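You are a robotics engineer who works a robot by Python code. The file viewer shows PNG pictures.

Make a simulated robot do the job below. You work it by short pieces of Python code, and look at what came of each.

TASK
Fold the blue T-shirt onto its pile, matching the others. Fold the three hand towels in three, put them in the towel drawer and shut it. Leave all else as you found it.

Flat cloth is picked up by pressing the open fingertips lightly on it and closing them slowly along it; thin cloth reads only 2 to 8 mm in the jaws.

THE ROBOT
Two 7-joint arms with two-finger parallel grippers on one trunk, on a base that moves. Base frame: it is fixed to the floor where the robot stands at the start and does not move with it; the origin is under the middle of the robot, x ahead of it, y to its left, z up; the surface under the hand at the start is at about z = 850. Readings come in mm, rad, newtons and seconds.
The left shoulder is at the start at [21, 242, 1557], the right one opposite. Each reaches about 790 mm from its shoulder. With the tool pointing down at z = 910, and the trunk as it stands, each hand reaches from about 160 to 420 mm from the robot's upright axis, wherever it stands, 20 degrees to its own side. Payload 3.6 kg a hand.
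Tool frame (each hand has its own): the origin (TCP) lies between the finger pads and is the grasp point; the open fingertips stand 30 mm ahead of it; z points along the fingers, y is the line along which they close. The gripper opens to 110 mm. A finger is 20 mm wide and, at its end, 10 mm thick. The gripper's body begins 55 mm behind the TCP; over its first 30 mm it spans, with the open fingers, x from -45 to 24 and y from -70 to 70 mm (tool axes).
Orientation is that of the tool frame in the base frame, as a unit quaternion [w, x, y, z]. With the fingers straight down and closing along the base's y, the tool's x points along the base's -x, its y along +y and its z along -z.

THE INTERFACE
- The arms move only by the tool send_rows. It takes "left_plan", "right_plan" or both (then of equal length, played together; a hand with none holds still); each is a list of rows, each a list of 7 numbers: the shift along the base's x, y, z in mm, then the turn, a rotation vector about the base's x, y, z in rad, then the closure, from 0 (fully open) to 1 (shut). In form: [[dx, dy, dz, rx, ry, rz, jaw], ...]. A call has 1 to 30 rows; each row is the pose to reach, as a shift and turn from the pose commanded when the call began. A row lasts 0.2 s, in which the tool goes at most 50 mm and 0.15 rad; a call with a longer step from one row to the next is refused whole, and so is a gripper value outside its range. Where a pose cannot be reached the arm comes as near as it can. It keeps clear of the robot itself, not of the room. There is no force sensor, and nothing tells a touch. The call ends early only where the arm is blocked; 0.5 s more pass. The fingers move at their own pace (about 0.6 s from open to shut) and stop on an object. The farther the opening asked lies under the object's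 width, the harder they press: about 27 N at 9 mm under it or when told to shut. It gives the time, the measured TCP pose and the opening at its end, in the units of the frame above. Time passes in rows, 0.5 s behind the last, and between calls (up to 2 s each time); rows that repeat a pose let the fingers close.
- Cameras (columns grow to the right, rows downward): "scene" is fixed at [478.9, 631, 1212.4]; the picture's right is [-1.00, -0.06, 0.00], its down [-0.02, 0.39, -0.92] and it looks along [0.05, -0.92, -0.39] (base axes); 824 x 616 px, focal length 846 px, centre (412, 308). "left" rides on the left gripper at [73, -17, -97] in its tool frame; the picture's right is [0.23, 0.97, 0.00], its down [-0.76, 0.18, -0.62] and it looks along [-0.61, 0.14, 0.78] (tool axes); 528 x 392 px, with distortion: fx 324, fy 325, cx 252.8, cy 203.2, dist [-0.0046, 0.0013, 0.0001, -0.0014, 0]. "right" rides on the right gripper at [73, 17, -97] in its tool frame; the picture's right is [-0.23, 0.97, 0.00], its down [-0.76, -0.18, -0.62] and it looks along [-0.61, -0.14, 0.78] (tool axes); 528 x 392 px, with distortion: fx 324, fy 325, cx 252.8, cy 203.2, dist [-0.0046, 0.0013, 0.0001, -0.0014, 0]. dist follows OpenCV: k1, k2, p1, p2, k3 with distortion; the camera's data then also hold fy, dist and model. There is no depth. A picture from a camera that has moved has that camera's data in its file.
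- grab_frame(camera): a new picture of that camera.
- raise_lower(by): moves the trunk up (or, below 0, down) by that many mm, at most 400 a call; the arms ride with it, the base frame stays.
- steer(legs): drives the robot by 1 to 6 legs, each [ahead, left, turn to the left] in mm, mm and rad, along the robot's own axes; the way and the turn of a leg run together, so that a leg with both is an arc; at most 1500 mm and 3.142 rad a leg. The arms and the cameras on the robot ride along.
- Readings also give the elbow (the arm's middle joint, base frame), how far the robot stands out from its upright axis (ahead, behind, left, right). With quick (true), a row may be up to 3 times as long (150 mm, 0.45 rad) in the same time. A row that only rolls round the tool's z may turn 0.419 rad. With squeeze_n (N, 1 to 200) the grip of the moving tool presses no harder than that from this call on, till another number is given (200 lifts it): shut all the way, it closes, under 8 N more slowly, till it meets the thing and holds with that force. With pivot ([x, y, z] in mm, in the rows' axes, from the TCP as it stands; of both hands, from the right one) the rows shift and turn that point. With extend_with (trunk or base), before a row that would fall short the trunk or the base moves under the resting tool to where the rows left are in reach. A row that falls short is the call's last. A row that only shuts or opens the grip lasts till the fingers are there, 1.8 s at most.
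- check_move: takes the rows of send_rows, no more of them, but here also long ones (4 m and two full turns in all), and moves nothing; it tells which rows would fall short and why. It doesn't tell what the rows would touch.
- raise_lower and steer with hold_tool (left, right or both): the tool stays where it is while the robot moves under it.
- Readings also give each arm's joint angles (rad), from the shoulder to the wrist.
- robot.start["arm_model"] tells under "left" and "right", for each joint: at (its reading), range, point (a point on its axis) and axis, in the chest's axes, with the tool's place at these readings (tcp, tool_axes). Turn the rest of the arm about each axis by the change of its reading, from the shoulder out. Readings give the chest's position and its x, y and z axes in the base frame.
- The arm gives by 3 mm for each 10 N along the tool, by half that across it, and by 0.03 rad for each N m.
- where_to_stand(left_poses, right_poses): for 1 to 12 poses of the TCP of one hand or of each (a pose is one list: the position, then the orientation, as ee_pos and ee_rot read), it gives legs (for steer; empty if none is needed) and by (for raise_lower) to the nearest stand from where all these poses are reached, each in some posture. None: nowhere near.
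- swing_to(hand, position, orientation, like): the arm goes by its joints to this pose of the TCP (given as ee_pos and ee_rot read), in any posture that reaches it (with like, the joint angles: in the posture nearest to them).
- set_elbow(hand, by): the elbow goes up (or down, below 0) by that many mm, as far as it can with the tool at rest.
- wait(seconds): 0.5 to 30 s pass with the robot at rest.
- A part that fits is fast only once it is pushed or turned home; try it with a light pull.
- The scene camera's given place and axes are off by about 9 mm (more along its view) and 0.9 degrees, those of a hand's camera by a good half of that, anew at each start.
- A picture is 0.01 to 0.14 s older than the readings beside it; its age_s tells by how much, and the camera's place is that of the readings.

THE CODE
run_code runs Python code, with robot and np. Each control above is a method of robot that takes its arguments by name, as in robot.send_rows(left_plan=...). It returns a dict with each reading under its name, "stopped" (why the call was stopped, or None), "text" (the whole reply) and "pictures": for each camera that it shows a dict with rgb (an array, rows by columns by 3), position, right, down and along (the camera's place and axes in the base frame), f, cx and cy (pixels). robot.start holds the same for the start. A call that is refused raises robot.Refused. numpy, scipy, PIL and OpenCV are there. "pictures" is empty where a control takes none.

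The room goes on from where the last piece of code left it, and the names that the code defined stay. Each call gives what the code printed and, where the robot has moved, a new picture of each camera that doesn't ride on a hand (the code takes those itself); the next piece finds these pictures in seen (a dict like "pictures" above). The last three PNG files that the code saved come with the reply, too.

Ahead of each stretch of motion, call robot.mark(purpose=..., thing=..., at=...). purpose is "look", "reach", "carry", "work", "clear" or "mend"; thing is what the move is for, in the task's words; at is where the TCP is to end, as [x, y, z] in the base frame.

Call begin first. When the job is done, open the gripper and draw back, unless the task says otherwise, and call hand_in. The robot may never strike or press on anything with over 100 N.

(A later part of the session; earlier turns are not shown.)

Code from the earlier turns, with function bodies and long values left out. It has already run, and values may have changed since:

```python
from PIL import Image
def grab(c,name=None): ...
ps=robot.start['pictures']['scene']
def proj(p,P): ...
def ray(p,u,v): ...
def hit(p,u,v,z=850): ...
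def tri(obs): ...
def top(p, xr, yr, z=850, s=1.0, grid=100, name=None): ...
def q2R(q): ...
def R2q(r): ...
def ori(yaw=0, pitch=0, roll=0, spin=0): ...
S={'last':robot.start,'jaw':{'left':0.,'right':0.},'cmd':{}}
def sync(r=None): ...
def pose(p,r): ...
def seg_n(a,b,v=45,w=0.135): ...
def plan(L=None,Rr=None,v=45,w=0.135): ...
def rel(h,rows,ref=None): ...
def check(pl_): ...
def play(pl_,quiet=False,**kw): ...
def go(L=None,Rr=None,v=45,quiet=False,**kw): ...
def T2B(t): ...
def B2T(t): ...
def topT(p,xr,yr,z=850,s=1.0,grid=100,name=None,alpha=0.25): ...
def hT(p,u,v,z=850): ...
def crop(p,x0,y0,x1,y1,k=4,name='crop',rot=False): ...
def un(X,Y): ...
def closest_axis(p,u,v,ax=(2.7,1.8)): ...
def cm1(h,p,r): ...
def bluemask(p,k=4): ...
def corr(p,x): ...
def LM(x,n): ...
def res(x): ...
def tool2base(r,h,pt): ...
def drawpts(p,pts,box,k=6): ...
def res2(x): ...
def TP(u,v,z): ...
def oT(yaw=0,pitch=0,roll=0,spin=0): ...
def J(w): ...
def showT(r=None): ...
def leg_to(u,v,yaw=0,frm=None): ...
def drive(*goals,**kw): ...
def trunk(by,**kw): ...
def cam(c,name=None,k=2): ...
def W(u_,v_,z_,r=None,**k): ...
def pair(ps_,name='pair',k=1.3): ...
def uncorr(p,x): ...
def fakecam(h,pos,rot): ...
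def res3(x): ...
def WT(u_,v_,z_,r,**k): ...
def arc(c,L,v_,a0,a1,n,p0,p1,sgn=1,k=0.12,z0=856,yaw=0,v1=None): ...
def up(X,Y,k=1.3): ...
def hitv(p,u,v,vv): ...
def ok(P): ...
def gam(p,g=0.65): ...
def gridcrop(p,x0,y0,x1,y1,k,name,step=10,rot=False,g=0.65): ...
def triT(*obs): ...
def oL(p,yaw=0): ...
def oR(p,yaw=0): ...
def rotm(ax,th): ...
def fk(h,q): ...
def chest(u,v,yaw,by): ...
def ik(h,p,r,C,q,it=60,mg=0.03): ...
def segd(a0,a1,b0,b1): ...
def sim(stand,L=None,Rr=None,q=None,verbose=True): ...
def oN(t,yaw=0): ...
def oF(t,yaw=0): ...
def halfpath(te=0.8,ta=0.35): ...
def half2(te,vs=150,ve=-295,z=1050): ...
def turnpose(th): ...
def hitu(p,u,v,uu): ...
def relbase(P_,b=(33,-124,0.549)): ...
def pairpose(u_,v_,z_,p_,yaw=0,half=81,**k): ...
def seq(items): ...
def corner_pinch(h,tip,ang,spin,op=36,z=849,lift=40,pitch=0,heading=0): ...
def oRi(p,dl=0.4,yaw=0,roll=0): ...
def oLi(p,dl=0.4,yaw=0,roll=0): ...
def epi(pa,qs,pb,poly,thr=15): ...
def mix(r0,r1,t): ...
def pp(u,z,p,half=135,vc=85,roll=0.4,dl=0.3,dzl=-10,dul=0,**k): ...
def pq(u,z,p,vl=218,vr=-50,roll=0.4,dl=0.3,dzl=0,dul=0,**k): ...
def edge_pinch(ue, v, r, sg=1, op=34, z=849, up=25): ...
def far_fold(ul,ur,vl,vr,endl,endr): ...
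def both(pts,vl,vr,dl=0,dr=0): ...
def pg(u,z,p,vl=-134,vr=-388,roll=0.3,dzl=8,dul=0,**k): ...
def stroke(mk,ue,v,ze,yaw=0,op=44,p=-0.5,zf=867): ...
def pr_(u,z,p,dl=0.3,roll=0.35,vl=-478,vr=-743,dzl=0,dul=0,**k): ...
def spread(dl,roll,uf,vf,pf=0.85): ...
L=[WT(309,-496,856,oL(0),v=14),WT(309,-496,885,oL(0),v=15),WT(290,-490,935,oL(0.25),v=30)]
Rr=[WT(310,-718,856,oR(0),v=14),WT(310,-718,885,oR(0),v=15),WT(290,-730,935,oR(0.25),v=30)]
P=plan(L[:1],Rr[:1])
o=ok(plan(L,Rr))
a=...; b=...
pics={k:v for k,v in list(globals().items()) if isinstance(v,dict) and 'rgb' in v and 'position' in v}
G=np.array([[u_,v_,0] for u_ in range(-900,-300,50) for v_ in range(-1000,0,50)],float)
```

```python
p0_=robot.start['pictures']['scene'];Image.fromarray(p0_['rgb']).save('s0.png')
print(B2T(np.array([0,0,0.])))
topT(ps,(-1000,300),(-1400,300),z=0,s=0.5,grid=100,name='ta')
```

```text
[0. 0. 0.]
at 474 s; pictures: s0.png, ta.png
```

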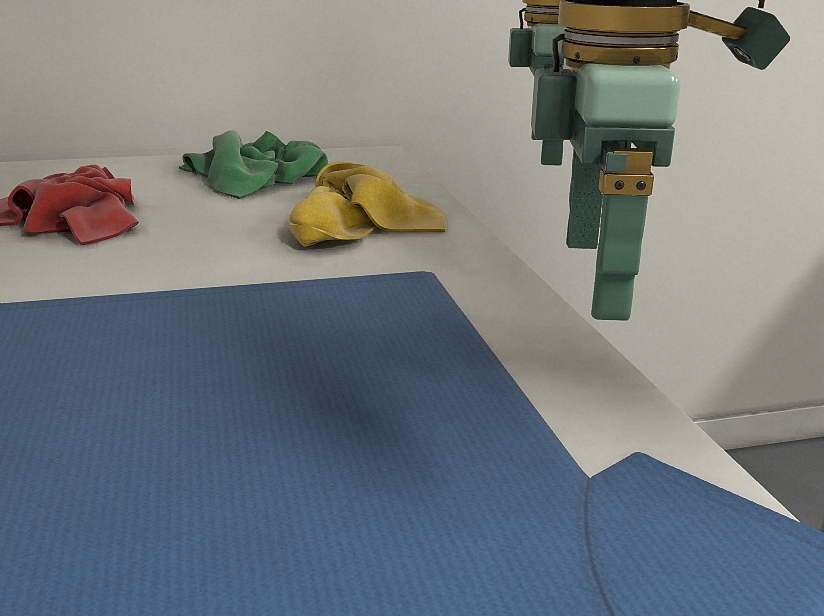

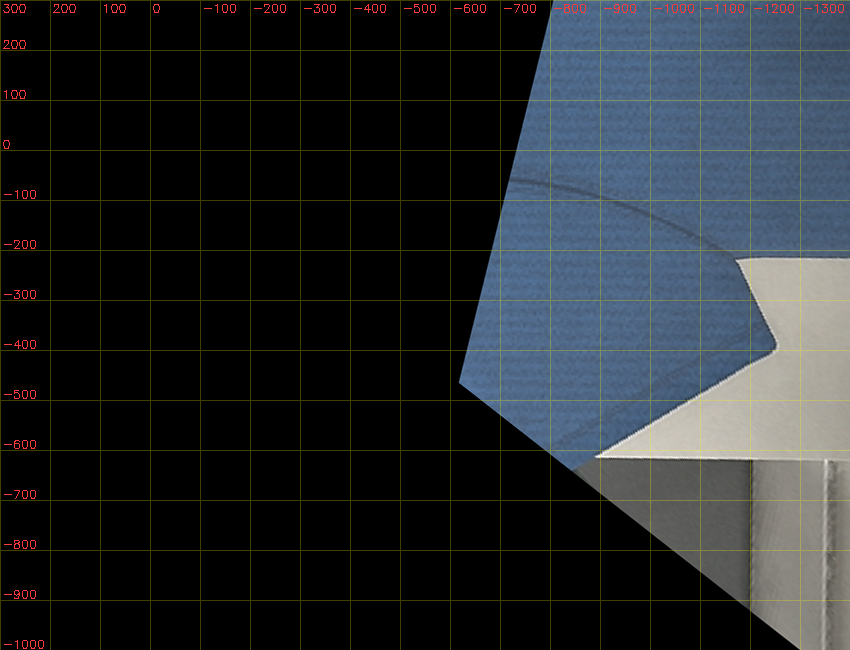

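```python
def seqtest(st_,verbose=False):
    L=[WT(200,-490,940,oL(0.6)),WT(200,-490,940,oL(0.6)),WT(200,-490,940,oL(0.6)),WT(200,-490,940,oL(0.6)),WT(200,-490,940,oL(0.6))]
    Rr=[WT(150,-790,850,oR(0.8)),WT(190,-790,752,oR(1.25)),WT(247,-790,735,oR(1.25)),WT(80,-790,735,oR(1.25)),WT(-90,-790,735,oR(1.15))]
    q,e1=sim(st_,L,Rr,verbose=verbose)
    L=[WT(150,-495,900,oL(0.9)),WT(265,-495,860,oL(1.0)),WT(240,-640,870,oL(0.6)),WT(180,-640,790,oL(0.5)),WT(90,-640,728,oL(0.6))]
    Rr=[WT(100,-725,900,oR(0.9)),WT(265,-725,860,oR(1.0)),WT(240,-870,870,oR(0.6)),WT(180,-870,790,oR(0.5)),WT(90,-870,728,oR(0.6))]
    q,e2=sim(st_,L,Rr,q=q,verbose=verbose);return e1,e2
for st_ in [(-300,-490,0,-350),(-300,-520,-0.2,-350),(-290,-500,-0.3,-350),(-310,-520,-0.25,-400)]:
    print(st_);print(seqtest(st_,True))
```

```text
(-300, -490, 0, -350)
0  l e  0 q[ 1.4  0.2 -1.6  1.9  1.4 -2.   0.7] el[  66. -201. 1119.] r e  0 q[ 0.4  1.2 -1.   2.3  0.4 -1.2  0.1] el[ -175. -1013.  1080.] gap 318
1  l e  0 q[ 1.4  0.2 -1.6  1.9  1.4 -2.   0.7] el[  66. -201. 1119.] r e  0 q[ 0.2  0.8 -0.9  1.7 -0.8 -0.8  0.6] el[-203. -948.  980.] gap 360
2  l e  0 q[ 1.4  0.2 -1.6  1.9  1.4 -2.   0.7] el[  66. -201. 1119.] r e  0 q[ 0.3  0.7 -0.9  1.5 -0.9 -0.7  0.6] el[-164. -921.  964.] gap 359
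3  l e  0 q[ 1.4  0.2 -1.6  1.9  1.4 -2.   0.7] el[  66. -201. 1119.] r e  0 q[-0.1  0.9 -0.9  1.8 -1.  -1.   0.8] el[-264. -961.  994.] gap 395
4  l e  0 q[ 1.4  0.2 -1.6  1.9  1.4 -2.   0.7] el[  66. -201. 1119.] r e  0 q[-0.5  1.  -1.   1.9 -1.2 -1.3  1. ] el[-332. -979. 1041.] gap 477
0  l e  0 q[ 1.3  0.2 -1.8  2.   1.  -2.2  1.1] el[  50. -217. 1071.] r e174 q[ 0.9  0.9 -1.6  1.9  0.  -1.3  0.6] el[ -86. -952. 1036.] gap 232
1  l e  0 q[ 1.4  0.1 -1.9  1.6  0.7 -1.7  0.8] el[  60. -229. 1092.] r e  0 q[ 1.1  0.9 -1.6  2.   0.3 -1.2  0.4] el[ -57. -960. 1079.] gap 230
2  l e  0 q[ 1.4 -0.3 -1.7  1.1  1.2 -1.6  0.4] el[  43. -366. 1112.] r e  0 q[ 1.4  1.2 -1.7  1.9  1.1 -0.9 -0.3] el[ -108. -1016.  1162.] gap 230
3  l e  0 q[ 1.2 -0.3 -1.8  1.1  1.1 -1.5  0.5] el[  25. -368. 1071.] r e  0 q[ 1.2  1.2 -1.8  1.9  0.9 -0.8 -0.2] el[ -118. -1017.  1142.] gap 230
4  l e  0 q[ 1.1 -0.3 -2.   1.2  1.  -1.6  0.9] el[  -8. -376. 1026.] r e  0 q[ 0.9  1.3 -1.8  2.   0.2 -0.8  0.3] el[ -160. -1024.  1120.] gap 230
(np.float64(0.45166210699758613), np.float64(173.66610478350435))
(-300, -520, -0.2, -350)
0  l e  0 q[ 1.5  0.6 -1.6  2.2  1.4 -2.   0.9] el[ 107. -203. 1138.] r e  0 q[ 0.6  0.8 -1.1  2.1  0.5 -1.4 -0.2] el[ -203. -1003.  1010.] gap 318
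1  l e  0 q[ 1.5  0.6 -1.6  2.2  1.4 -2.   0.9] el[ 107. -203. 1138.] r e  0 q[ 0.3  0.6 -1.   1.6 -0.8 -0.7  0.3] el[-243. -931.  939.] gap 360
2  l e  0 q[ 1.5  0.6 -1.6  2.2  1.4 -2.   0.9] el[ 107. -203. 1138.] r e  0 q[ 0.5  0.4 -1.   1.3 -0.9 -0.6  0.3] el[-195. -903.  934.] gap 359
3  l e  0 q[ 1.5  0.6 -1.6  2.2  1.4 -2.   0.9] el[ 107. -203. 1138.] r e  0 q[ 0.   0.7 -0.9  1.8 -1.  -0.8  0.5] el[-324. -947.  950.] gap 395
4  l e  0 q[ 1.5  0.6 -1.6  2.2  1.4 -2.   0.9] el[ 107. -203. 1138.] r e  0 q[-0.4  0.9 -0.9  2.  -1.2 -1.   0.7] el[-415. -976. 1009.] gap 477
0  l e  0 q[ 1.3  0.5 -1.9  2.3  1.1 -2.4  1.4] el[  97. -235. 1082.] r e  0 q[ 0.3  0.5 -0.8  2.4  0.4 -1.7 -0.3] el[-257. -922.  932.] gap 232
1  l e  0 q[ 1.4  0.5 -2.   1.9  0.7 -1.8  1. ] el[ 107. -237. 1108.] r e  0 q[ 0.6  0.4 -0.9  1.8  0.2 -1.2 -0.4] el[-153. -894.  947.] gap 230
2  l e  1 q[ 1.5  0.1 -1.8  1.5  1.3 -1.7  0.7] el[ 111. -359. 1124.] r e  0 q[ 0.8  0.7 -0.7  1.7  1.1 -1.5 -0.7] el[-149. -979. 1012.] gap 230
3  l e  0 q[ 1.3  0.  -1.8  1.5  1.2 -1.7  0.8] el[  94. -368. 1080.] r e  0 q[ 0.6  0.7 -0.8  1.7  1.  -1.4 -0.7] el[-192. -984.  994.] gap 230
4  l e  0 q[ 1.1 -0.1 -2.   1.5  1.  -1.8  1.1] el[  56. -392. 1029.] r e  0 q[ 0.2  0.9 -0.7  1.9  0.6 -1.  -0.6] el[-282. -997.  989.] gap 230
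(np.float64(0.4271863639108688), np.float64(0.6161831988540284))
(-290, -500, -0.3, -350)
0  l e  0 q[ 1.5  0.6 -1.7  2.2  1.5 -2.1  1. ] el[ 145. -211. 1151.] r e  0 q[ 0.7  0.8 -1.1  2.1  0.6 -1.3 -0.3] el[-226. -980. 1003.] gap 318
1  l e  0 q[ 1.5  0.6 -1.7  2.2  1.5 -2.1  1. ] el[ 145. -211. 1151.] r e  0 q[ 0.3  0.5 -0.8  1.5 -0.8 -0.5  0.1] el[-270. -890.  925.] gap 360
2  l e  0 q[ 1.5  0.6 -1.7  2.2  1.5 -2.1  1. ] el[ 145. -211. 1151.] r e  0 q[ 0.4  0.3 -0.8  1.2 -1.  -0.3  0.2] el[-218. -859.  921.] gap 359
3  l e  0 q[ 1.5  0.6 -1.7  2.2  1.5 -2.1  1. ] el[ 145. -211. 1151.] r e  0 q[-0.1  0.6 -0.7  1.7 -1.2 -0.5  0.3] el[-368. -890.  933.] gap 395
4  l e  0 q[ 1.5  0.6 -1.7  2.2  1.5 -2.1  1. ] el[ 145. -211. 1151.] r e  0 q[-0.5  0.8 -0.6  2.  -1.4 -0.6  0.6] el[-477. -915. 1008.] gap 477
0  l e  1 q[ 1.4  0.5 -2.   2.3  1.3 -2.6  1.7] el[ 140. -263. 1098.] r e  0 q[ 0.3  0.5 -0.8  2.4  0.4 -1.6 -0.4] el[-274. -905.  933.] gap 232
1  l e  0 q[ 1.4  0.5 -2.1  2.   0.8 -2.   1.2] el[ 145. -249. 1116.] r e  0 q[ 0.6  0.3 -0.9  1.7  0.3 -1.1 -0.5] el[-167. -873.  947.] gap 230
2  l e  0 q[ 1.5  0.1 -1.8  1.6  1.3 -1.8  0.9] el[ 143. -363. 1134.] r e  0 q[ 0.8  0.6 -0.8  1.6  1.1 -1.4 -0.8] el[-158. -956. 1012.] gap 230
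3  l e  0 q[ 1.3  0.1 -1.9  1.5  1.2 -1.7  0.9] el[ 125. -374. 1087.] r e  0 q[ 0.7  0.6 -0.8  1.7  1.  -1.4 -0.8] el[-201. -960.  991.] gap 230
4  l e  0 q[ 1.2 -0.1 -2.   1.5  1.1 -1.9  1.3] el[  83. -407. 1035.] r e  0 q[ 0.3  0.8 -0.8  1.8  0.7 -1.  -0.7] el[-295. -972.  983.] gap 230
(np.float64(0.13923975330515942), np.float64(0.5513225171111048))
(-310, -520, -0.25, -400)
0  l e  0 q[ 1.6  0.7 -1.6  2.3  1.6 -2.1  1. ] el[ 127. -205. 1126.] r e  0 q[ 0.8  0.8 -1.   2.2  0.7 -1.5 -0.2] el[ -196. -1007.   964.] gap 318
1  l e  0 q[ 1.6  0.7 -1.6  2.3  1.6 -2.1  1. ] el[ 127. -205. 1126.] r e  1 q[ 0.4  0.6 -1.   1.8 -0.5 -0.8  0.1] el[-245. -953.  900.] gap 361
2  l e  0 q[ 1.6  0.7 -1.6  2.3  1.6 -2.1  1. ] el[ 127. -205. 1126.] r e  0 q[ 0.6  0.5 -1.   1.5 -0.6 -0.7  0.1] el[-200. -928.  895.] gap 359
3  l e  0 q[ 1.6  0.7 -1.6  2.3  1.6 -2.1  1. ] el[ 127. -205. 1126.] r e  0 q[ 0.1  0.8 -1.   2.  -0.8 -0.8  0.3] el[-331. -968.  911.] gap 395
4  l e  0 q[ 1.6  0.7 -1.6  2.3  1.6 -2.1  1. ] el[ 127. -205. 1126.] r e  0 q[-0.3  1.  -1.   2.2 -1.1 -1.1  0.6] el[-422. -997.  979.] gap 477
0  l e  0 q[ 1.6  0.5 -1.9  2.4  1.5 -2.6  1.7] el[ 137. -261. 1098.] r e 88 q[ 0.5  0.3 -0.8  2.2  0.5 -1.8 -0.4] el[-192. -867.  870.] gap 204
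1  l e  0 q[ 1.5  0.6 -2.   2.1  0.9 -2.   1.1] el[ 128. -230. 1084.] r e  0 q[ 0.7  0.3 -0.8  1.8  0.4 -1.3 -0.5] el[-145. -889.  899.] gap 230
2  l e  0 q[ 1.6  0.2 -1.7  1.7  1.4 -1.9  0.8] el[ 137. -355. 1100.] r e  0 q[ 0.9  0.6 -0.6  1.8  1.1 -1.7 -0.6] el[-139. -967.  955.] gap 230
3  l e  0 q[ 1.4  0.1 -1.8  1.7  1.3 -1.8  0.9] el[ 124. -364. 1055.] r e  0 q[ 0.7  0.6 -0.6  1.8  1.1 -1.6 -0.6] el[-191. -974.  932.] gap 230
4  l e  0 q[ 1.3  0.  -2.   1.7  1.2 -2.   1.3] el[  93. -398. 1005.] r e  0 q[ 0.3  0.8 -0.6  2.   0.7 -1.3 -0.7] el[-297. -991.  927.] gap 230
(np.float64(0.5156261903682569), np.float64(87.58756662695308))
at 474 s; pictures: none, as the robot has not moved
```

```python
robot.mark(purpose='reach',thing='towel drawer',at=[float(x) for x in TP(215,-785,745)])
drive((-322,-500,-0.2))
L=[WT(90,-540,925,oL(0.4)),WT(130,-510,920,oL(0.55))]
Rr=[WT(70,-805,840,oR(0.75)),WT(165,-785,762,oR(1.25),j=J(44))]
P=plan(L,Rr);o=ok(P);print(o,len(P['left']))
if o[0]: play(P)
a=cam('left','a'); b=cam('right','b')
```

```text
t 476.3 stopped None | baseT [-319. -501.] -0.2 chestT [-274. -512. 1209.] bow 0.13
   left [  36.  -575.   963.9] w 43.9 elbow [ 100. -298. 1147.] [ 1.51  0.23 -1.6   2.09  1.82 -2.05  0.96]
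   right [ -11.7 -811.2  964.4] w 43.9 elbow [ -220. -1037.  1106.] [ 0.98  1.08 -1.02  2.46  1.74 -2.06  0.36]
(True, 'every row is in reach') 8
t 478.4 stopped None | baseT [-319. -501.] -0.2 chestT [-274. -512. 1208.] bow 0.13
   left [ 114.3 -510.1  945.6] w 43.9 elbow [  96. -234. 1139.] [ 1.48  0.43 -1.71  2.16  1.48 -2.1   1.09]
   right [ 136.3 -785.   771.9] w 43.9 elbow [-267. -928.  949.] [ 0.34  0.63 -0.98  1.62 -0.74 -0.7   0.29]
at 478 s; pictures: scene, a.png, b.png
```

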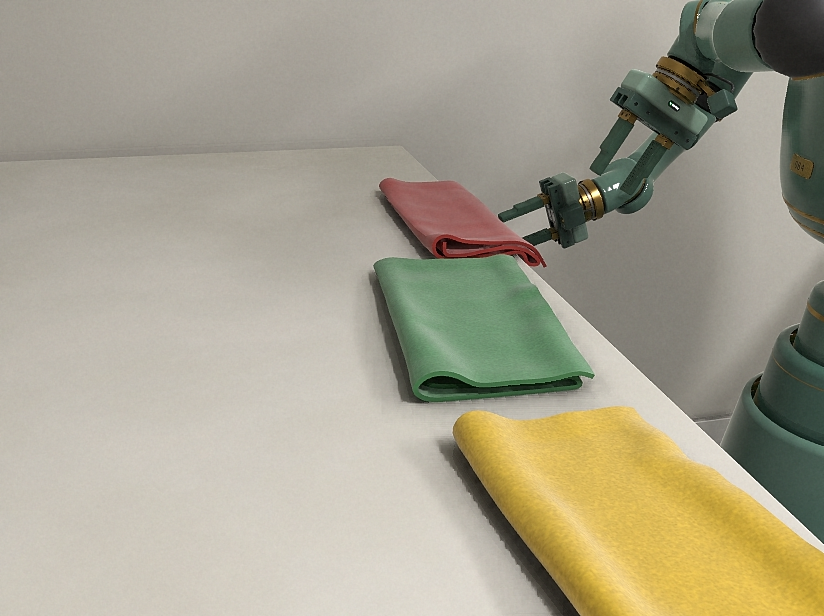

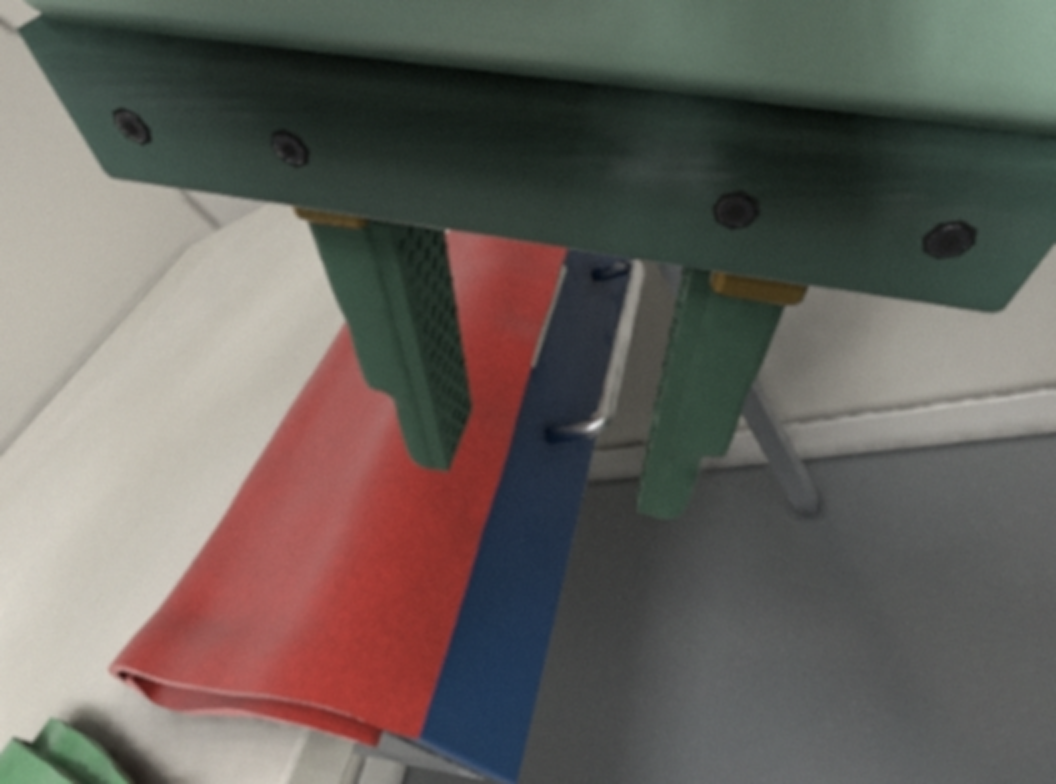

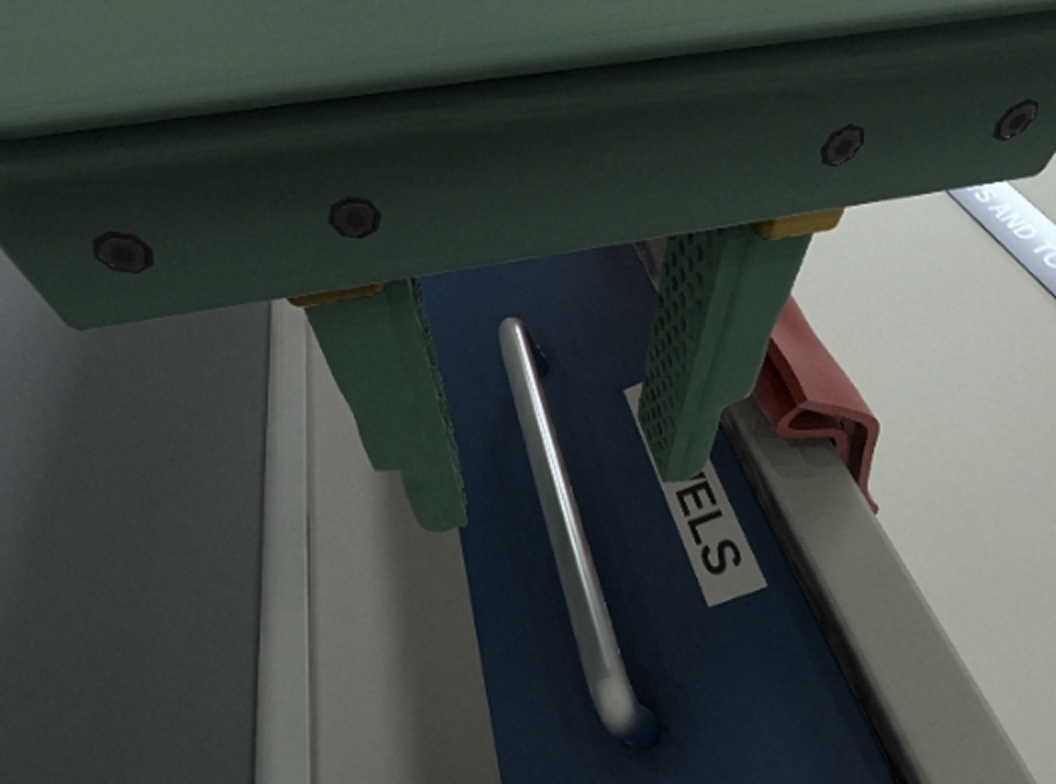

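```python
def t2(pa,pb): return triT((a,*un(*pa)),(b,*un(*pb)))
print('left bend',t2((603,420),(511,330)))
print('right bend',t2((636,268),(614,705)))
print('left foot',t2((552,433),(535,357)))
print('right foot',t2((600,273),(637,722)))
print('front low edge',[hitu(b,*un(*x),262).round() for x in [(462,535),(500,780)]],[hitu(a,*un(*x),262).round() for x in [(517,780),(590,470)]])
print('front top edge',[hitu(b,*un(*x),262).round() for x in [(636,243),(893,780)]],hitu(a,*un(422,738),262).round())
print('bar',[hitu(b,*un(*x),232).round() for x in [(530,420),(558,520),(585,620)]])
print('towel corner',t2((565,268),(878,420)))
crop(b,0,0,528,392,2,'b',True)
Image.fromarray(np.ascontiguousarray(b['rgb'][::-1,::-1][70:170,450:528])).resize((780,1000),Image.BICUBIC).rotate(45,expand=True).save('c.png')
```

```text
left bend (array([ 235., -667.,  745.]), [[0.8, 0.8], [1.5, 0.6]])
right bend (array([ 238., -819.,  742.]), [[1.2, 2.0], [5.8, 1.7]])
left foot (array([ 269., -660.,  747.]), [[0.1, 0.1], [0.1, 0.0]])
right foot (array([ 269., -822.,  744.]), [[0.6, 1.1], [3.0, 0.9]])
front low edge [array([ 262., -739.,  698.]), array([ 262., -828.,  697.])] [array([ 262., -471.,  709.]), array([ 262., -657.,  705.])]
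front top edge [array([ 262., -622.,  813.]), array([ 262., -858.,  813.])] [ 262. -469.  786.]
bar [array([ 232., -719.,  744.]), array([ 232., -762.,  745.]), array([ 232., -797.,  745.])]
towel corner (array([ 239., -751.,  836.]), [[5.4, 19.9], [40.9, 5.7]])
at 478 s; pictures: b.png, c.png
```

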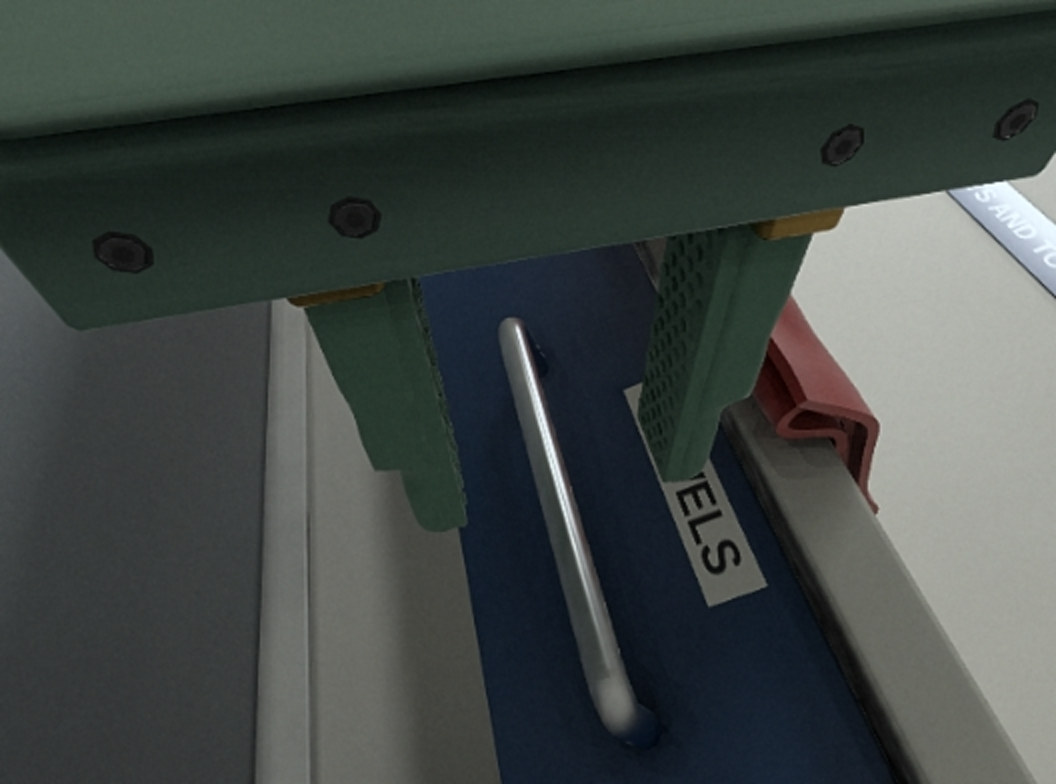

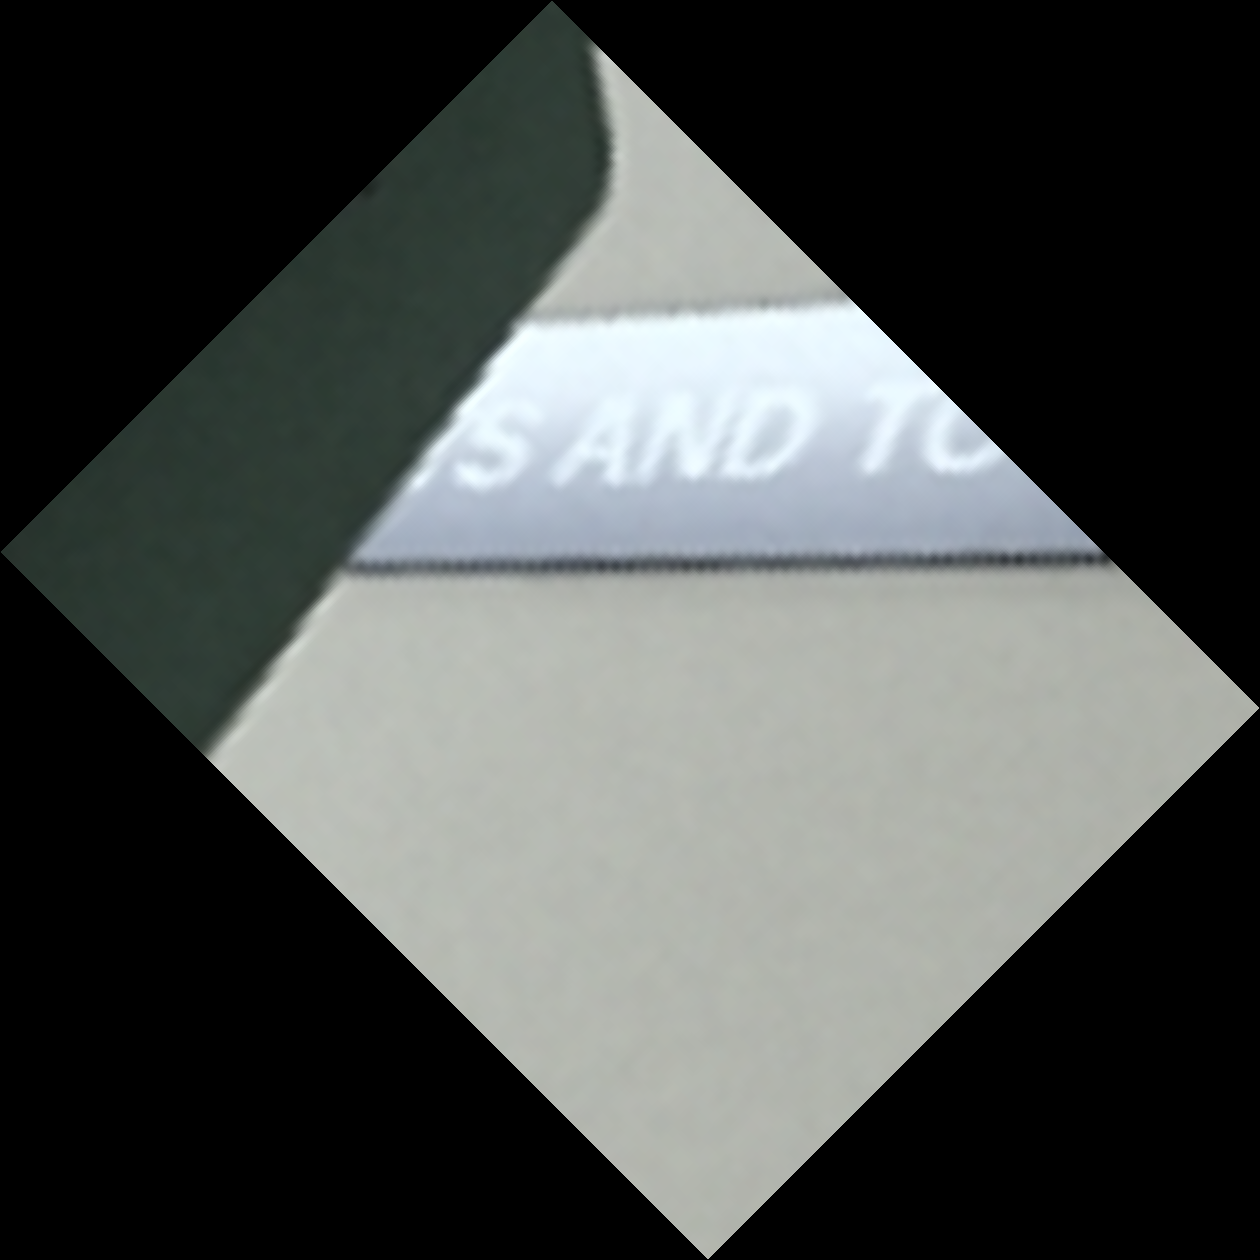

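```python
Rr=[WT(225,-772,747,oR(1.25),v=30),WT(250,-772,739,oR(1.25),v=14,j=J(36)),dict(j=1,n=1)]
P=plan(None,Rr);o=ok(P);print(o)
if o[0]: play(P)
a=cam('left','a'); b=cam('right','b')
```

```text
(True, 'every row is in reach')
t 480.2 stopped None | baseT [-319. -501.] -0.2 chestT [-274. -512. 1208.] bow 0.129
   left [ 113.8 -509.8  945.5] w 43.9 elbow [  96. -234. 1139.] [ 1.48  0.43 -1.71  2.16  1.48 -2.1   1.09]
   right [ 222.8 -772.3  751.1] w 11.7 elbow [-196. -876.  939.] [ 0.53  0.4  -0.98  1.22 -0.89 -0.53  0.35]
at 480 s; pictures: scene, a.png, b.png
```

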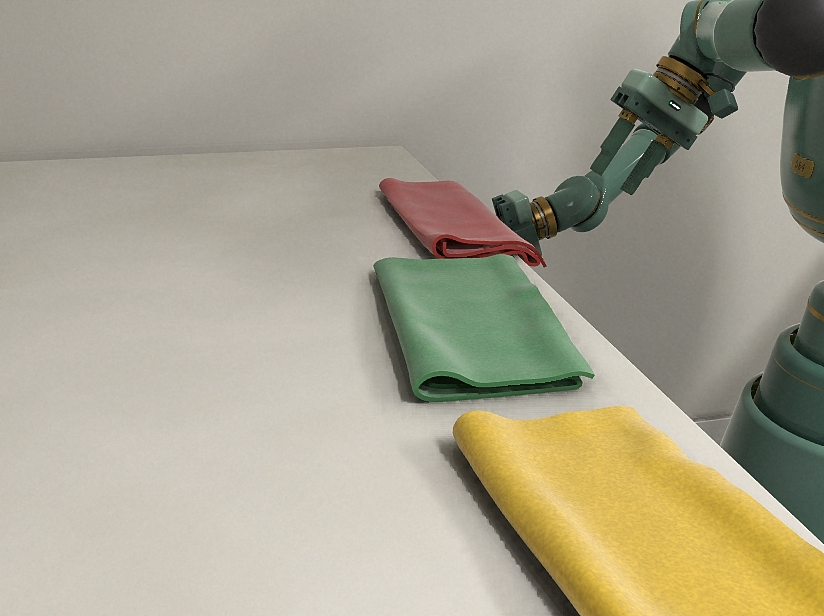

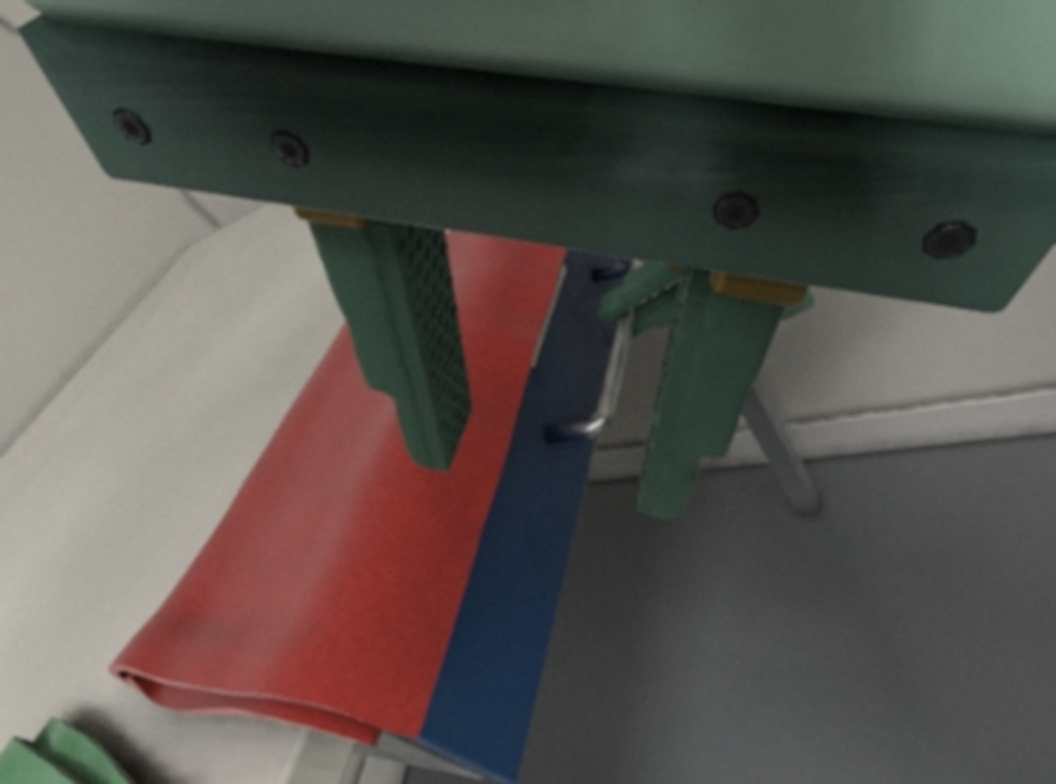

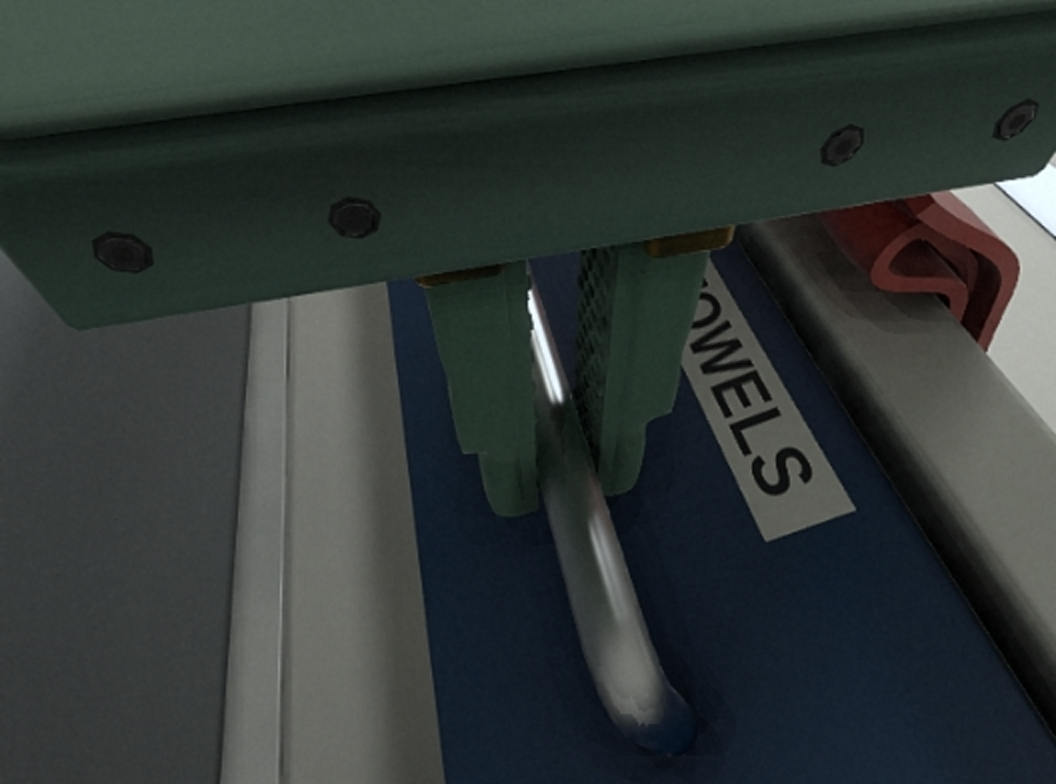

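```python
robot.mark(purpose='work',thing='towel drawer',at=[float(x) for x in TP(2,-772,750)])
Rr=[WT(235,-772,741,oR(1.25),v=8),WT(30,-772,741,oR(1.25),v=22)]
P=plan(None,Rr);o=ok(P);print(o)
if o[0]: play(P)
a=cam('left','a'); b=cam('right','b')
```

```text
(True, 'every row is in reach')
t 483.1 stopped None | baseT [-319. -501.] -0.2 chestT [-274. -512. 1210.] bow 0.129
   left [ 114.  -509.6  945.4] w 43.9 elbow [  95. -234. 1139.] [ 1.48  0.43 -1.71  2.16  1.48 -2.1   1.09]
   right [   2.6 -771.   752.4] w 11.9 elbow [-362. -938.  961.] [-0.02  0.74 -0.95  1.82 -1.08 -0.85  0.55]
at 483 s; pictures: scene, a.png, b.png
```

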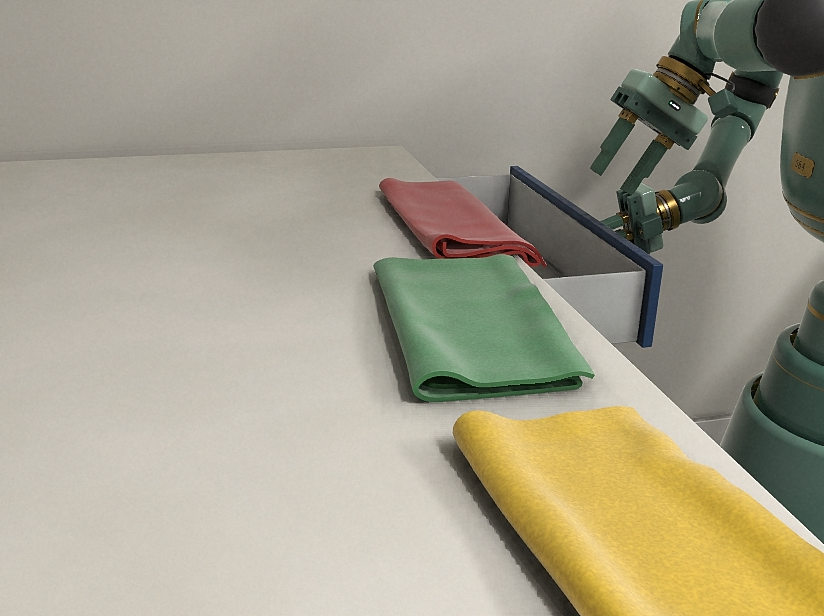

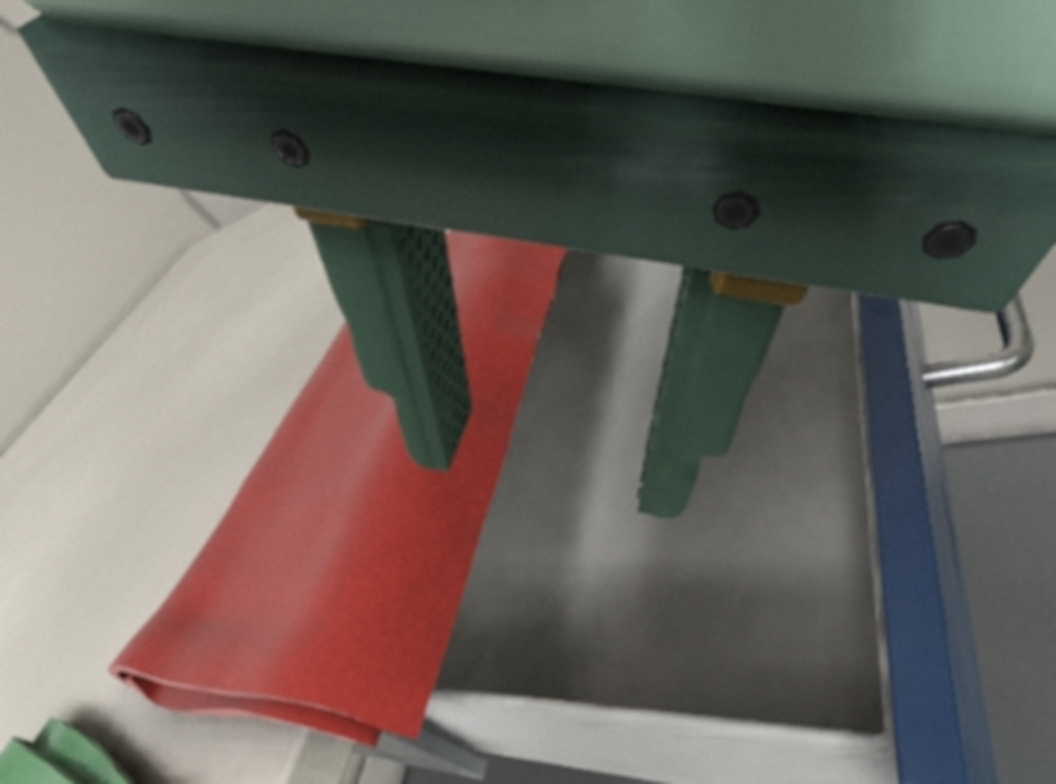

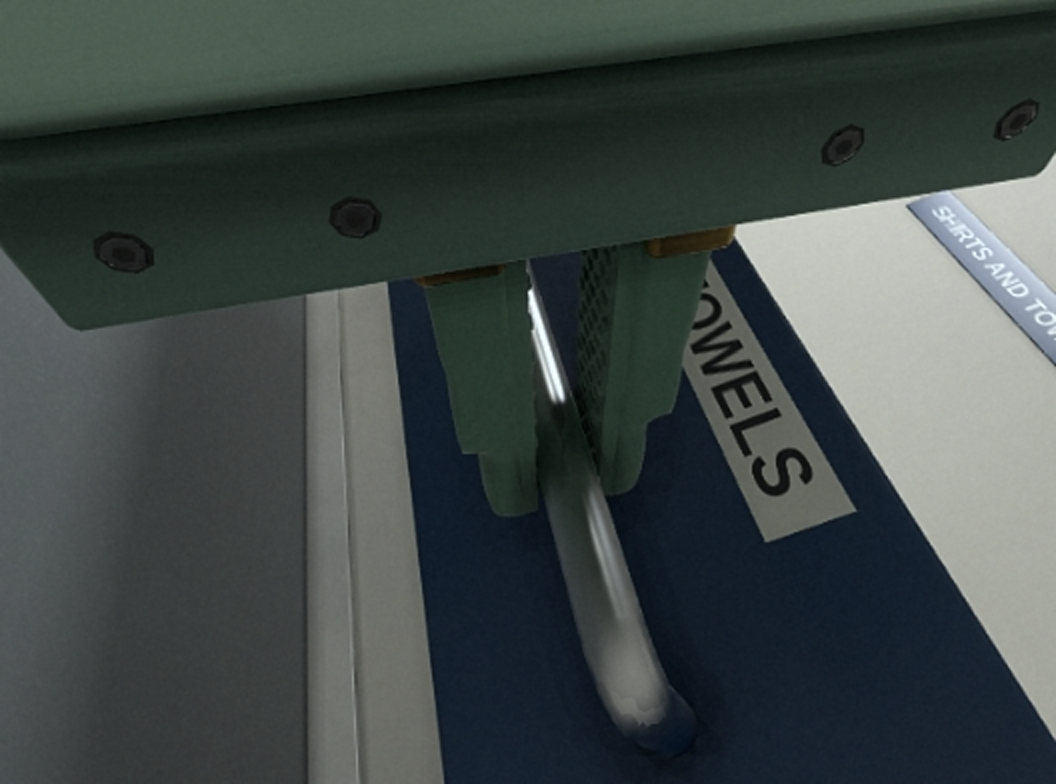

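```python
robot.mark(purpose='work',thing='towel drawer',at=[float(x) for x in TP(-125,-772,750)])
for ut in (-40,-100):
    P=plan(None,[WT(ut,-772,741,oR(1.25),v=12)]);o=ok(P);print(o)
    if not o[0]: break
    r=play(P)
    e=B2T(np.array(r['right_ee_pos']))-B2T(S['cmd']['right'][0]);print(e.round(1))
    if e[0]>3.5 or r['right_gripper_width']<9: break
a=cam('left','a'); b=cam('right','b')
```

```text
(True, 'every row is in reach')
t 484.6 stopped None | baseT [-319. -501.] -0.2 chestT [-274. -511. 1209.] bow 0.129
   left [ 113.7 -509.2  945.6] w 43.9 elbow [  96. -234. 1139.] [ 1.48  0.43 -1.71  2.16  1.48 -2.1   1.09]
   right [ -67.6 -770.7  753. ] w 11.9 elbow [-399. -949.  982.] [-0.18  0.82 -0.97  1.89 -1.21 -0.97  0.7 ]
[0.9 1.3 2.5]
(True, 'every row is in reach')
  off right [0.4 1.8 3. ] 0.011
t 486.0 stopped None | baseT [-319. -501.] -0.2 chestT [-274. -511. 1209.] bow 0.129
   left [ 113.6 -509.1  945.7] w 43.9 elbow [  96. -234. 1139.] [ 1.48  0.43 -1.71  2.16  1.48 -2.1   1.09]
   right [-127.6 -770.4  753.5] w 11.9 elbow [-428. -954. 1002.] [-0.33  0.87 -0.98  1.91 -1.33 -1.08  0.83]
[0.9 1.6 3. ]
at 486 s; pictures: scene, a.png, b.png
```

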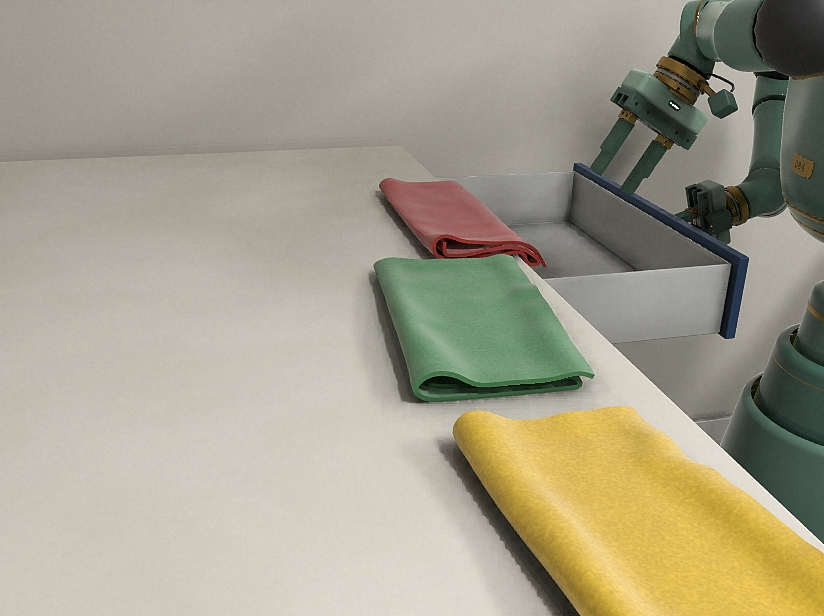

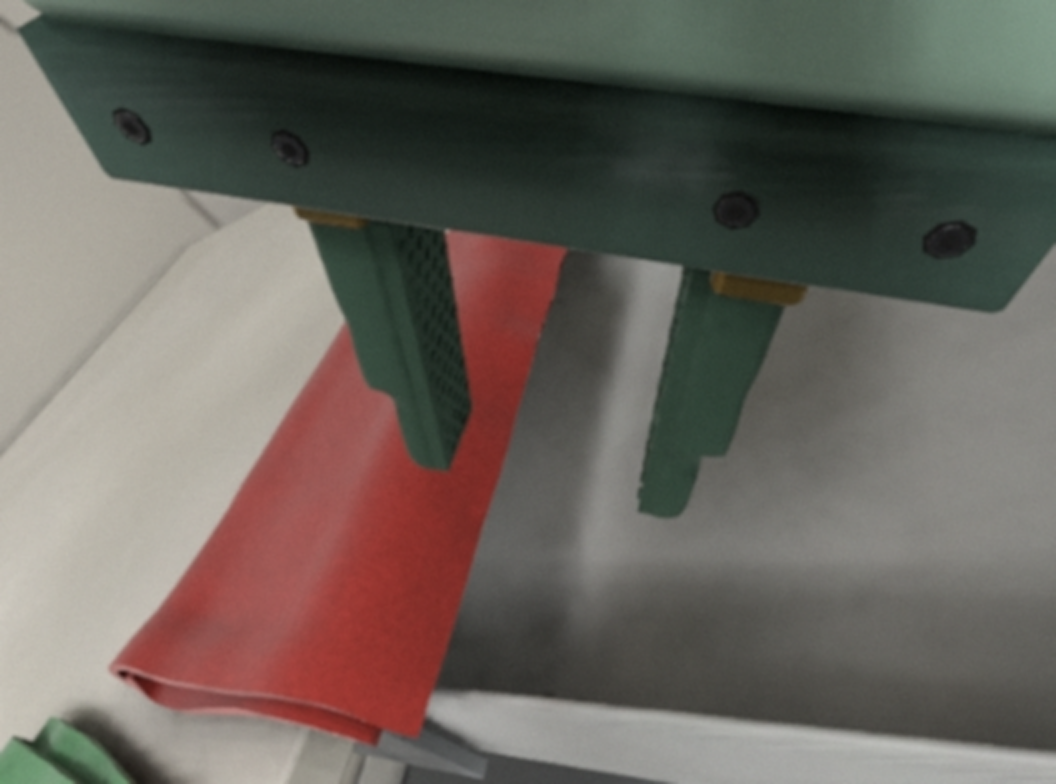

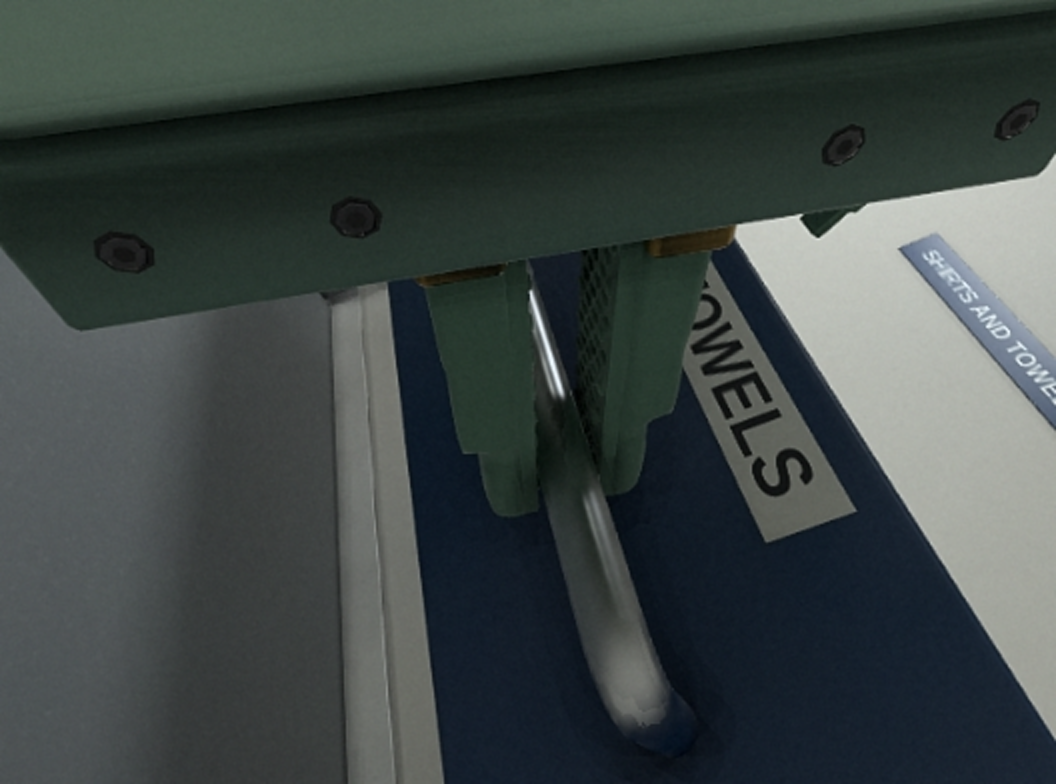

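```python
sc=cam('scene');gridcrop(sc,420,140,780,360,3,'c',20,False,1.0)
for nm,px,uu in [('front top left outer',(748,258),-83),('front bottom left outer',(734,337),-83),('front top right outer',(583,163),-83),('wall top left',(729,264),-65),('wall bottom left',(720,333),-65),('wall top right',(573,171),-65),('floor right front',(570,221),-65)]:
    print(nm,hitu(sc,*px,uu).round())
print('left wall top by left cam',hT(a,*un(460,692),800).round(),hT(a,*un(1050,748),800).round())
```

```text
front top left outer [ -83. -496.  801.]
front bottom left outer [ -83. -496.  679.]
front top right outer [  -83. -1038.   802.]
wall top left [ -65. -510.  788.]
wall bottom left [ -65. -504.  684.]
wall top right [  -65. -1041.   786.]
floor right front [  -65. -1036.   685.]
left wall top by left cam [ 236. -485.  800.] [  38. -488.  800.]
at 486 s; pictures: c.png
```

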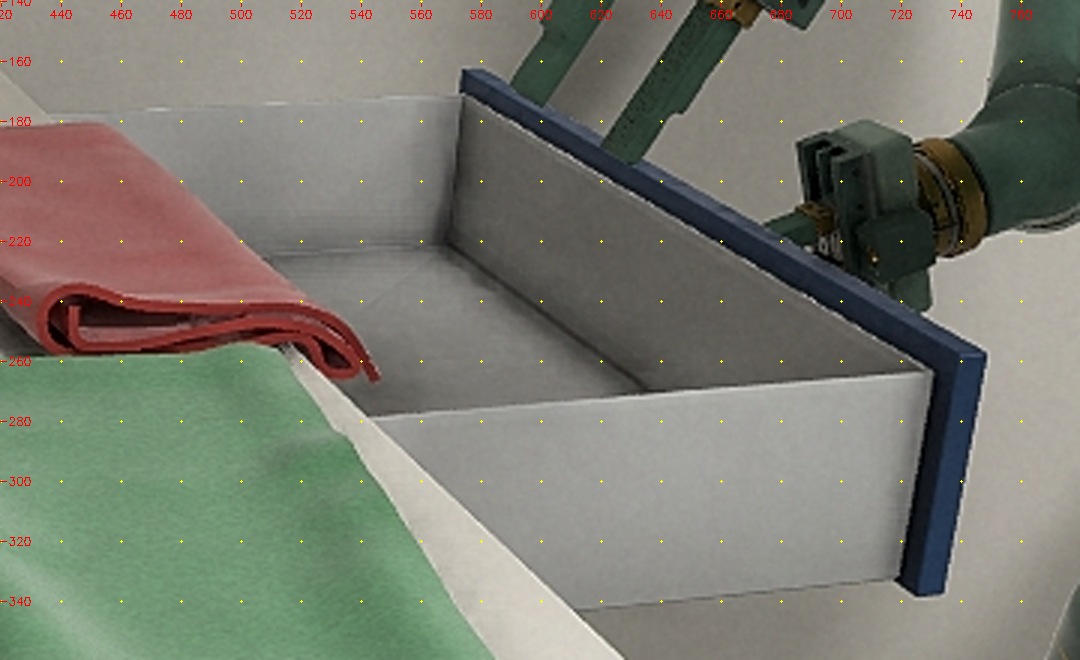

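```python
print('nose',hitv(sc,539,262,-458).round(),'flap',hitv(sc,545,266,-458).round(),'table edge',hitv(sc,514,254,-458).round())
Rr=[WT(-100,-771,743,oR(1.25),j=J(34),n=2),WT(-138,-771,757,oR(1.2),v=20),WT(-135,-765,810,oR(0.95),j=J(44)),WT(-95,-755,875,oR(0.75),j=J(56)),WT(30,-735,890,oR(0.95),j=J(66)),WT(140,-718,872,oR(1.2)),WT(200,-712,858,oR(1.35),v=30)]
L=[{},{},{},{},WT(140,-514,905,oL(0.8),j=J(56)),WT(170,-518,876,oL(1.15),j=J(66)),WT(200,-518,858,oL(1.35),v=30)]
sim((-319,-501,-0.2,-350),L[4:],Rr[4:])
P=plan(L,Rr);o=ok(P);print(o,len(P['left']))
```

```text
nose [ 245. -458.  837.] flap [ 236. -458.  831.] table edge [ 278. -458.  851.]
0  l e  0 q[ 1.4  0.4 -1.9  2.2  1.3 -2.3  1.3] el[  96. -255. 1118.] r e174 q[ 0.7  0.7 -1.6  1.9 -0.2 -1.3  0.5] el[-209. -953.  983.] gap 239
1  l e  0 q[ 1.3  0.3 -2.1  2.   0.9 -2.4  1.5] el[  83. -277. 1079.] r e  0 q[ 0.8  0.8 -1.5  2.1 -0.1 -1.4  0.4] el[-192. -972. 1010.] gap 201
2  l e  0 q[ 1.3  0.2 -2.2  1.8  0.7 -2.4  1.5] el[  76. -293. 1065.] r e  0 q[ 0.8  0.6 -1.5  1.8 -0.4 -1.2  0.5] el[-166. -942.  996.] gap 194
(False, 'right hand would fall short: row 8, 9, 10, 11, 12 (row 8: joint 4 at its end (1 is at the shoulder); short by 20.0 mm and 0.052 rad; another posture of the arm reaches the last pose; with extend_with the robot looks for a place from which the rows are in reach)') 18
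at 486 s; pictures: scene
```

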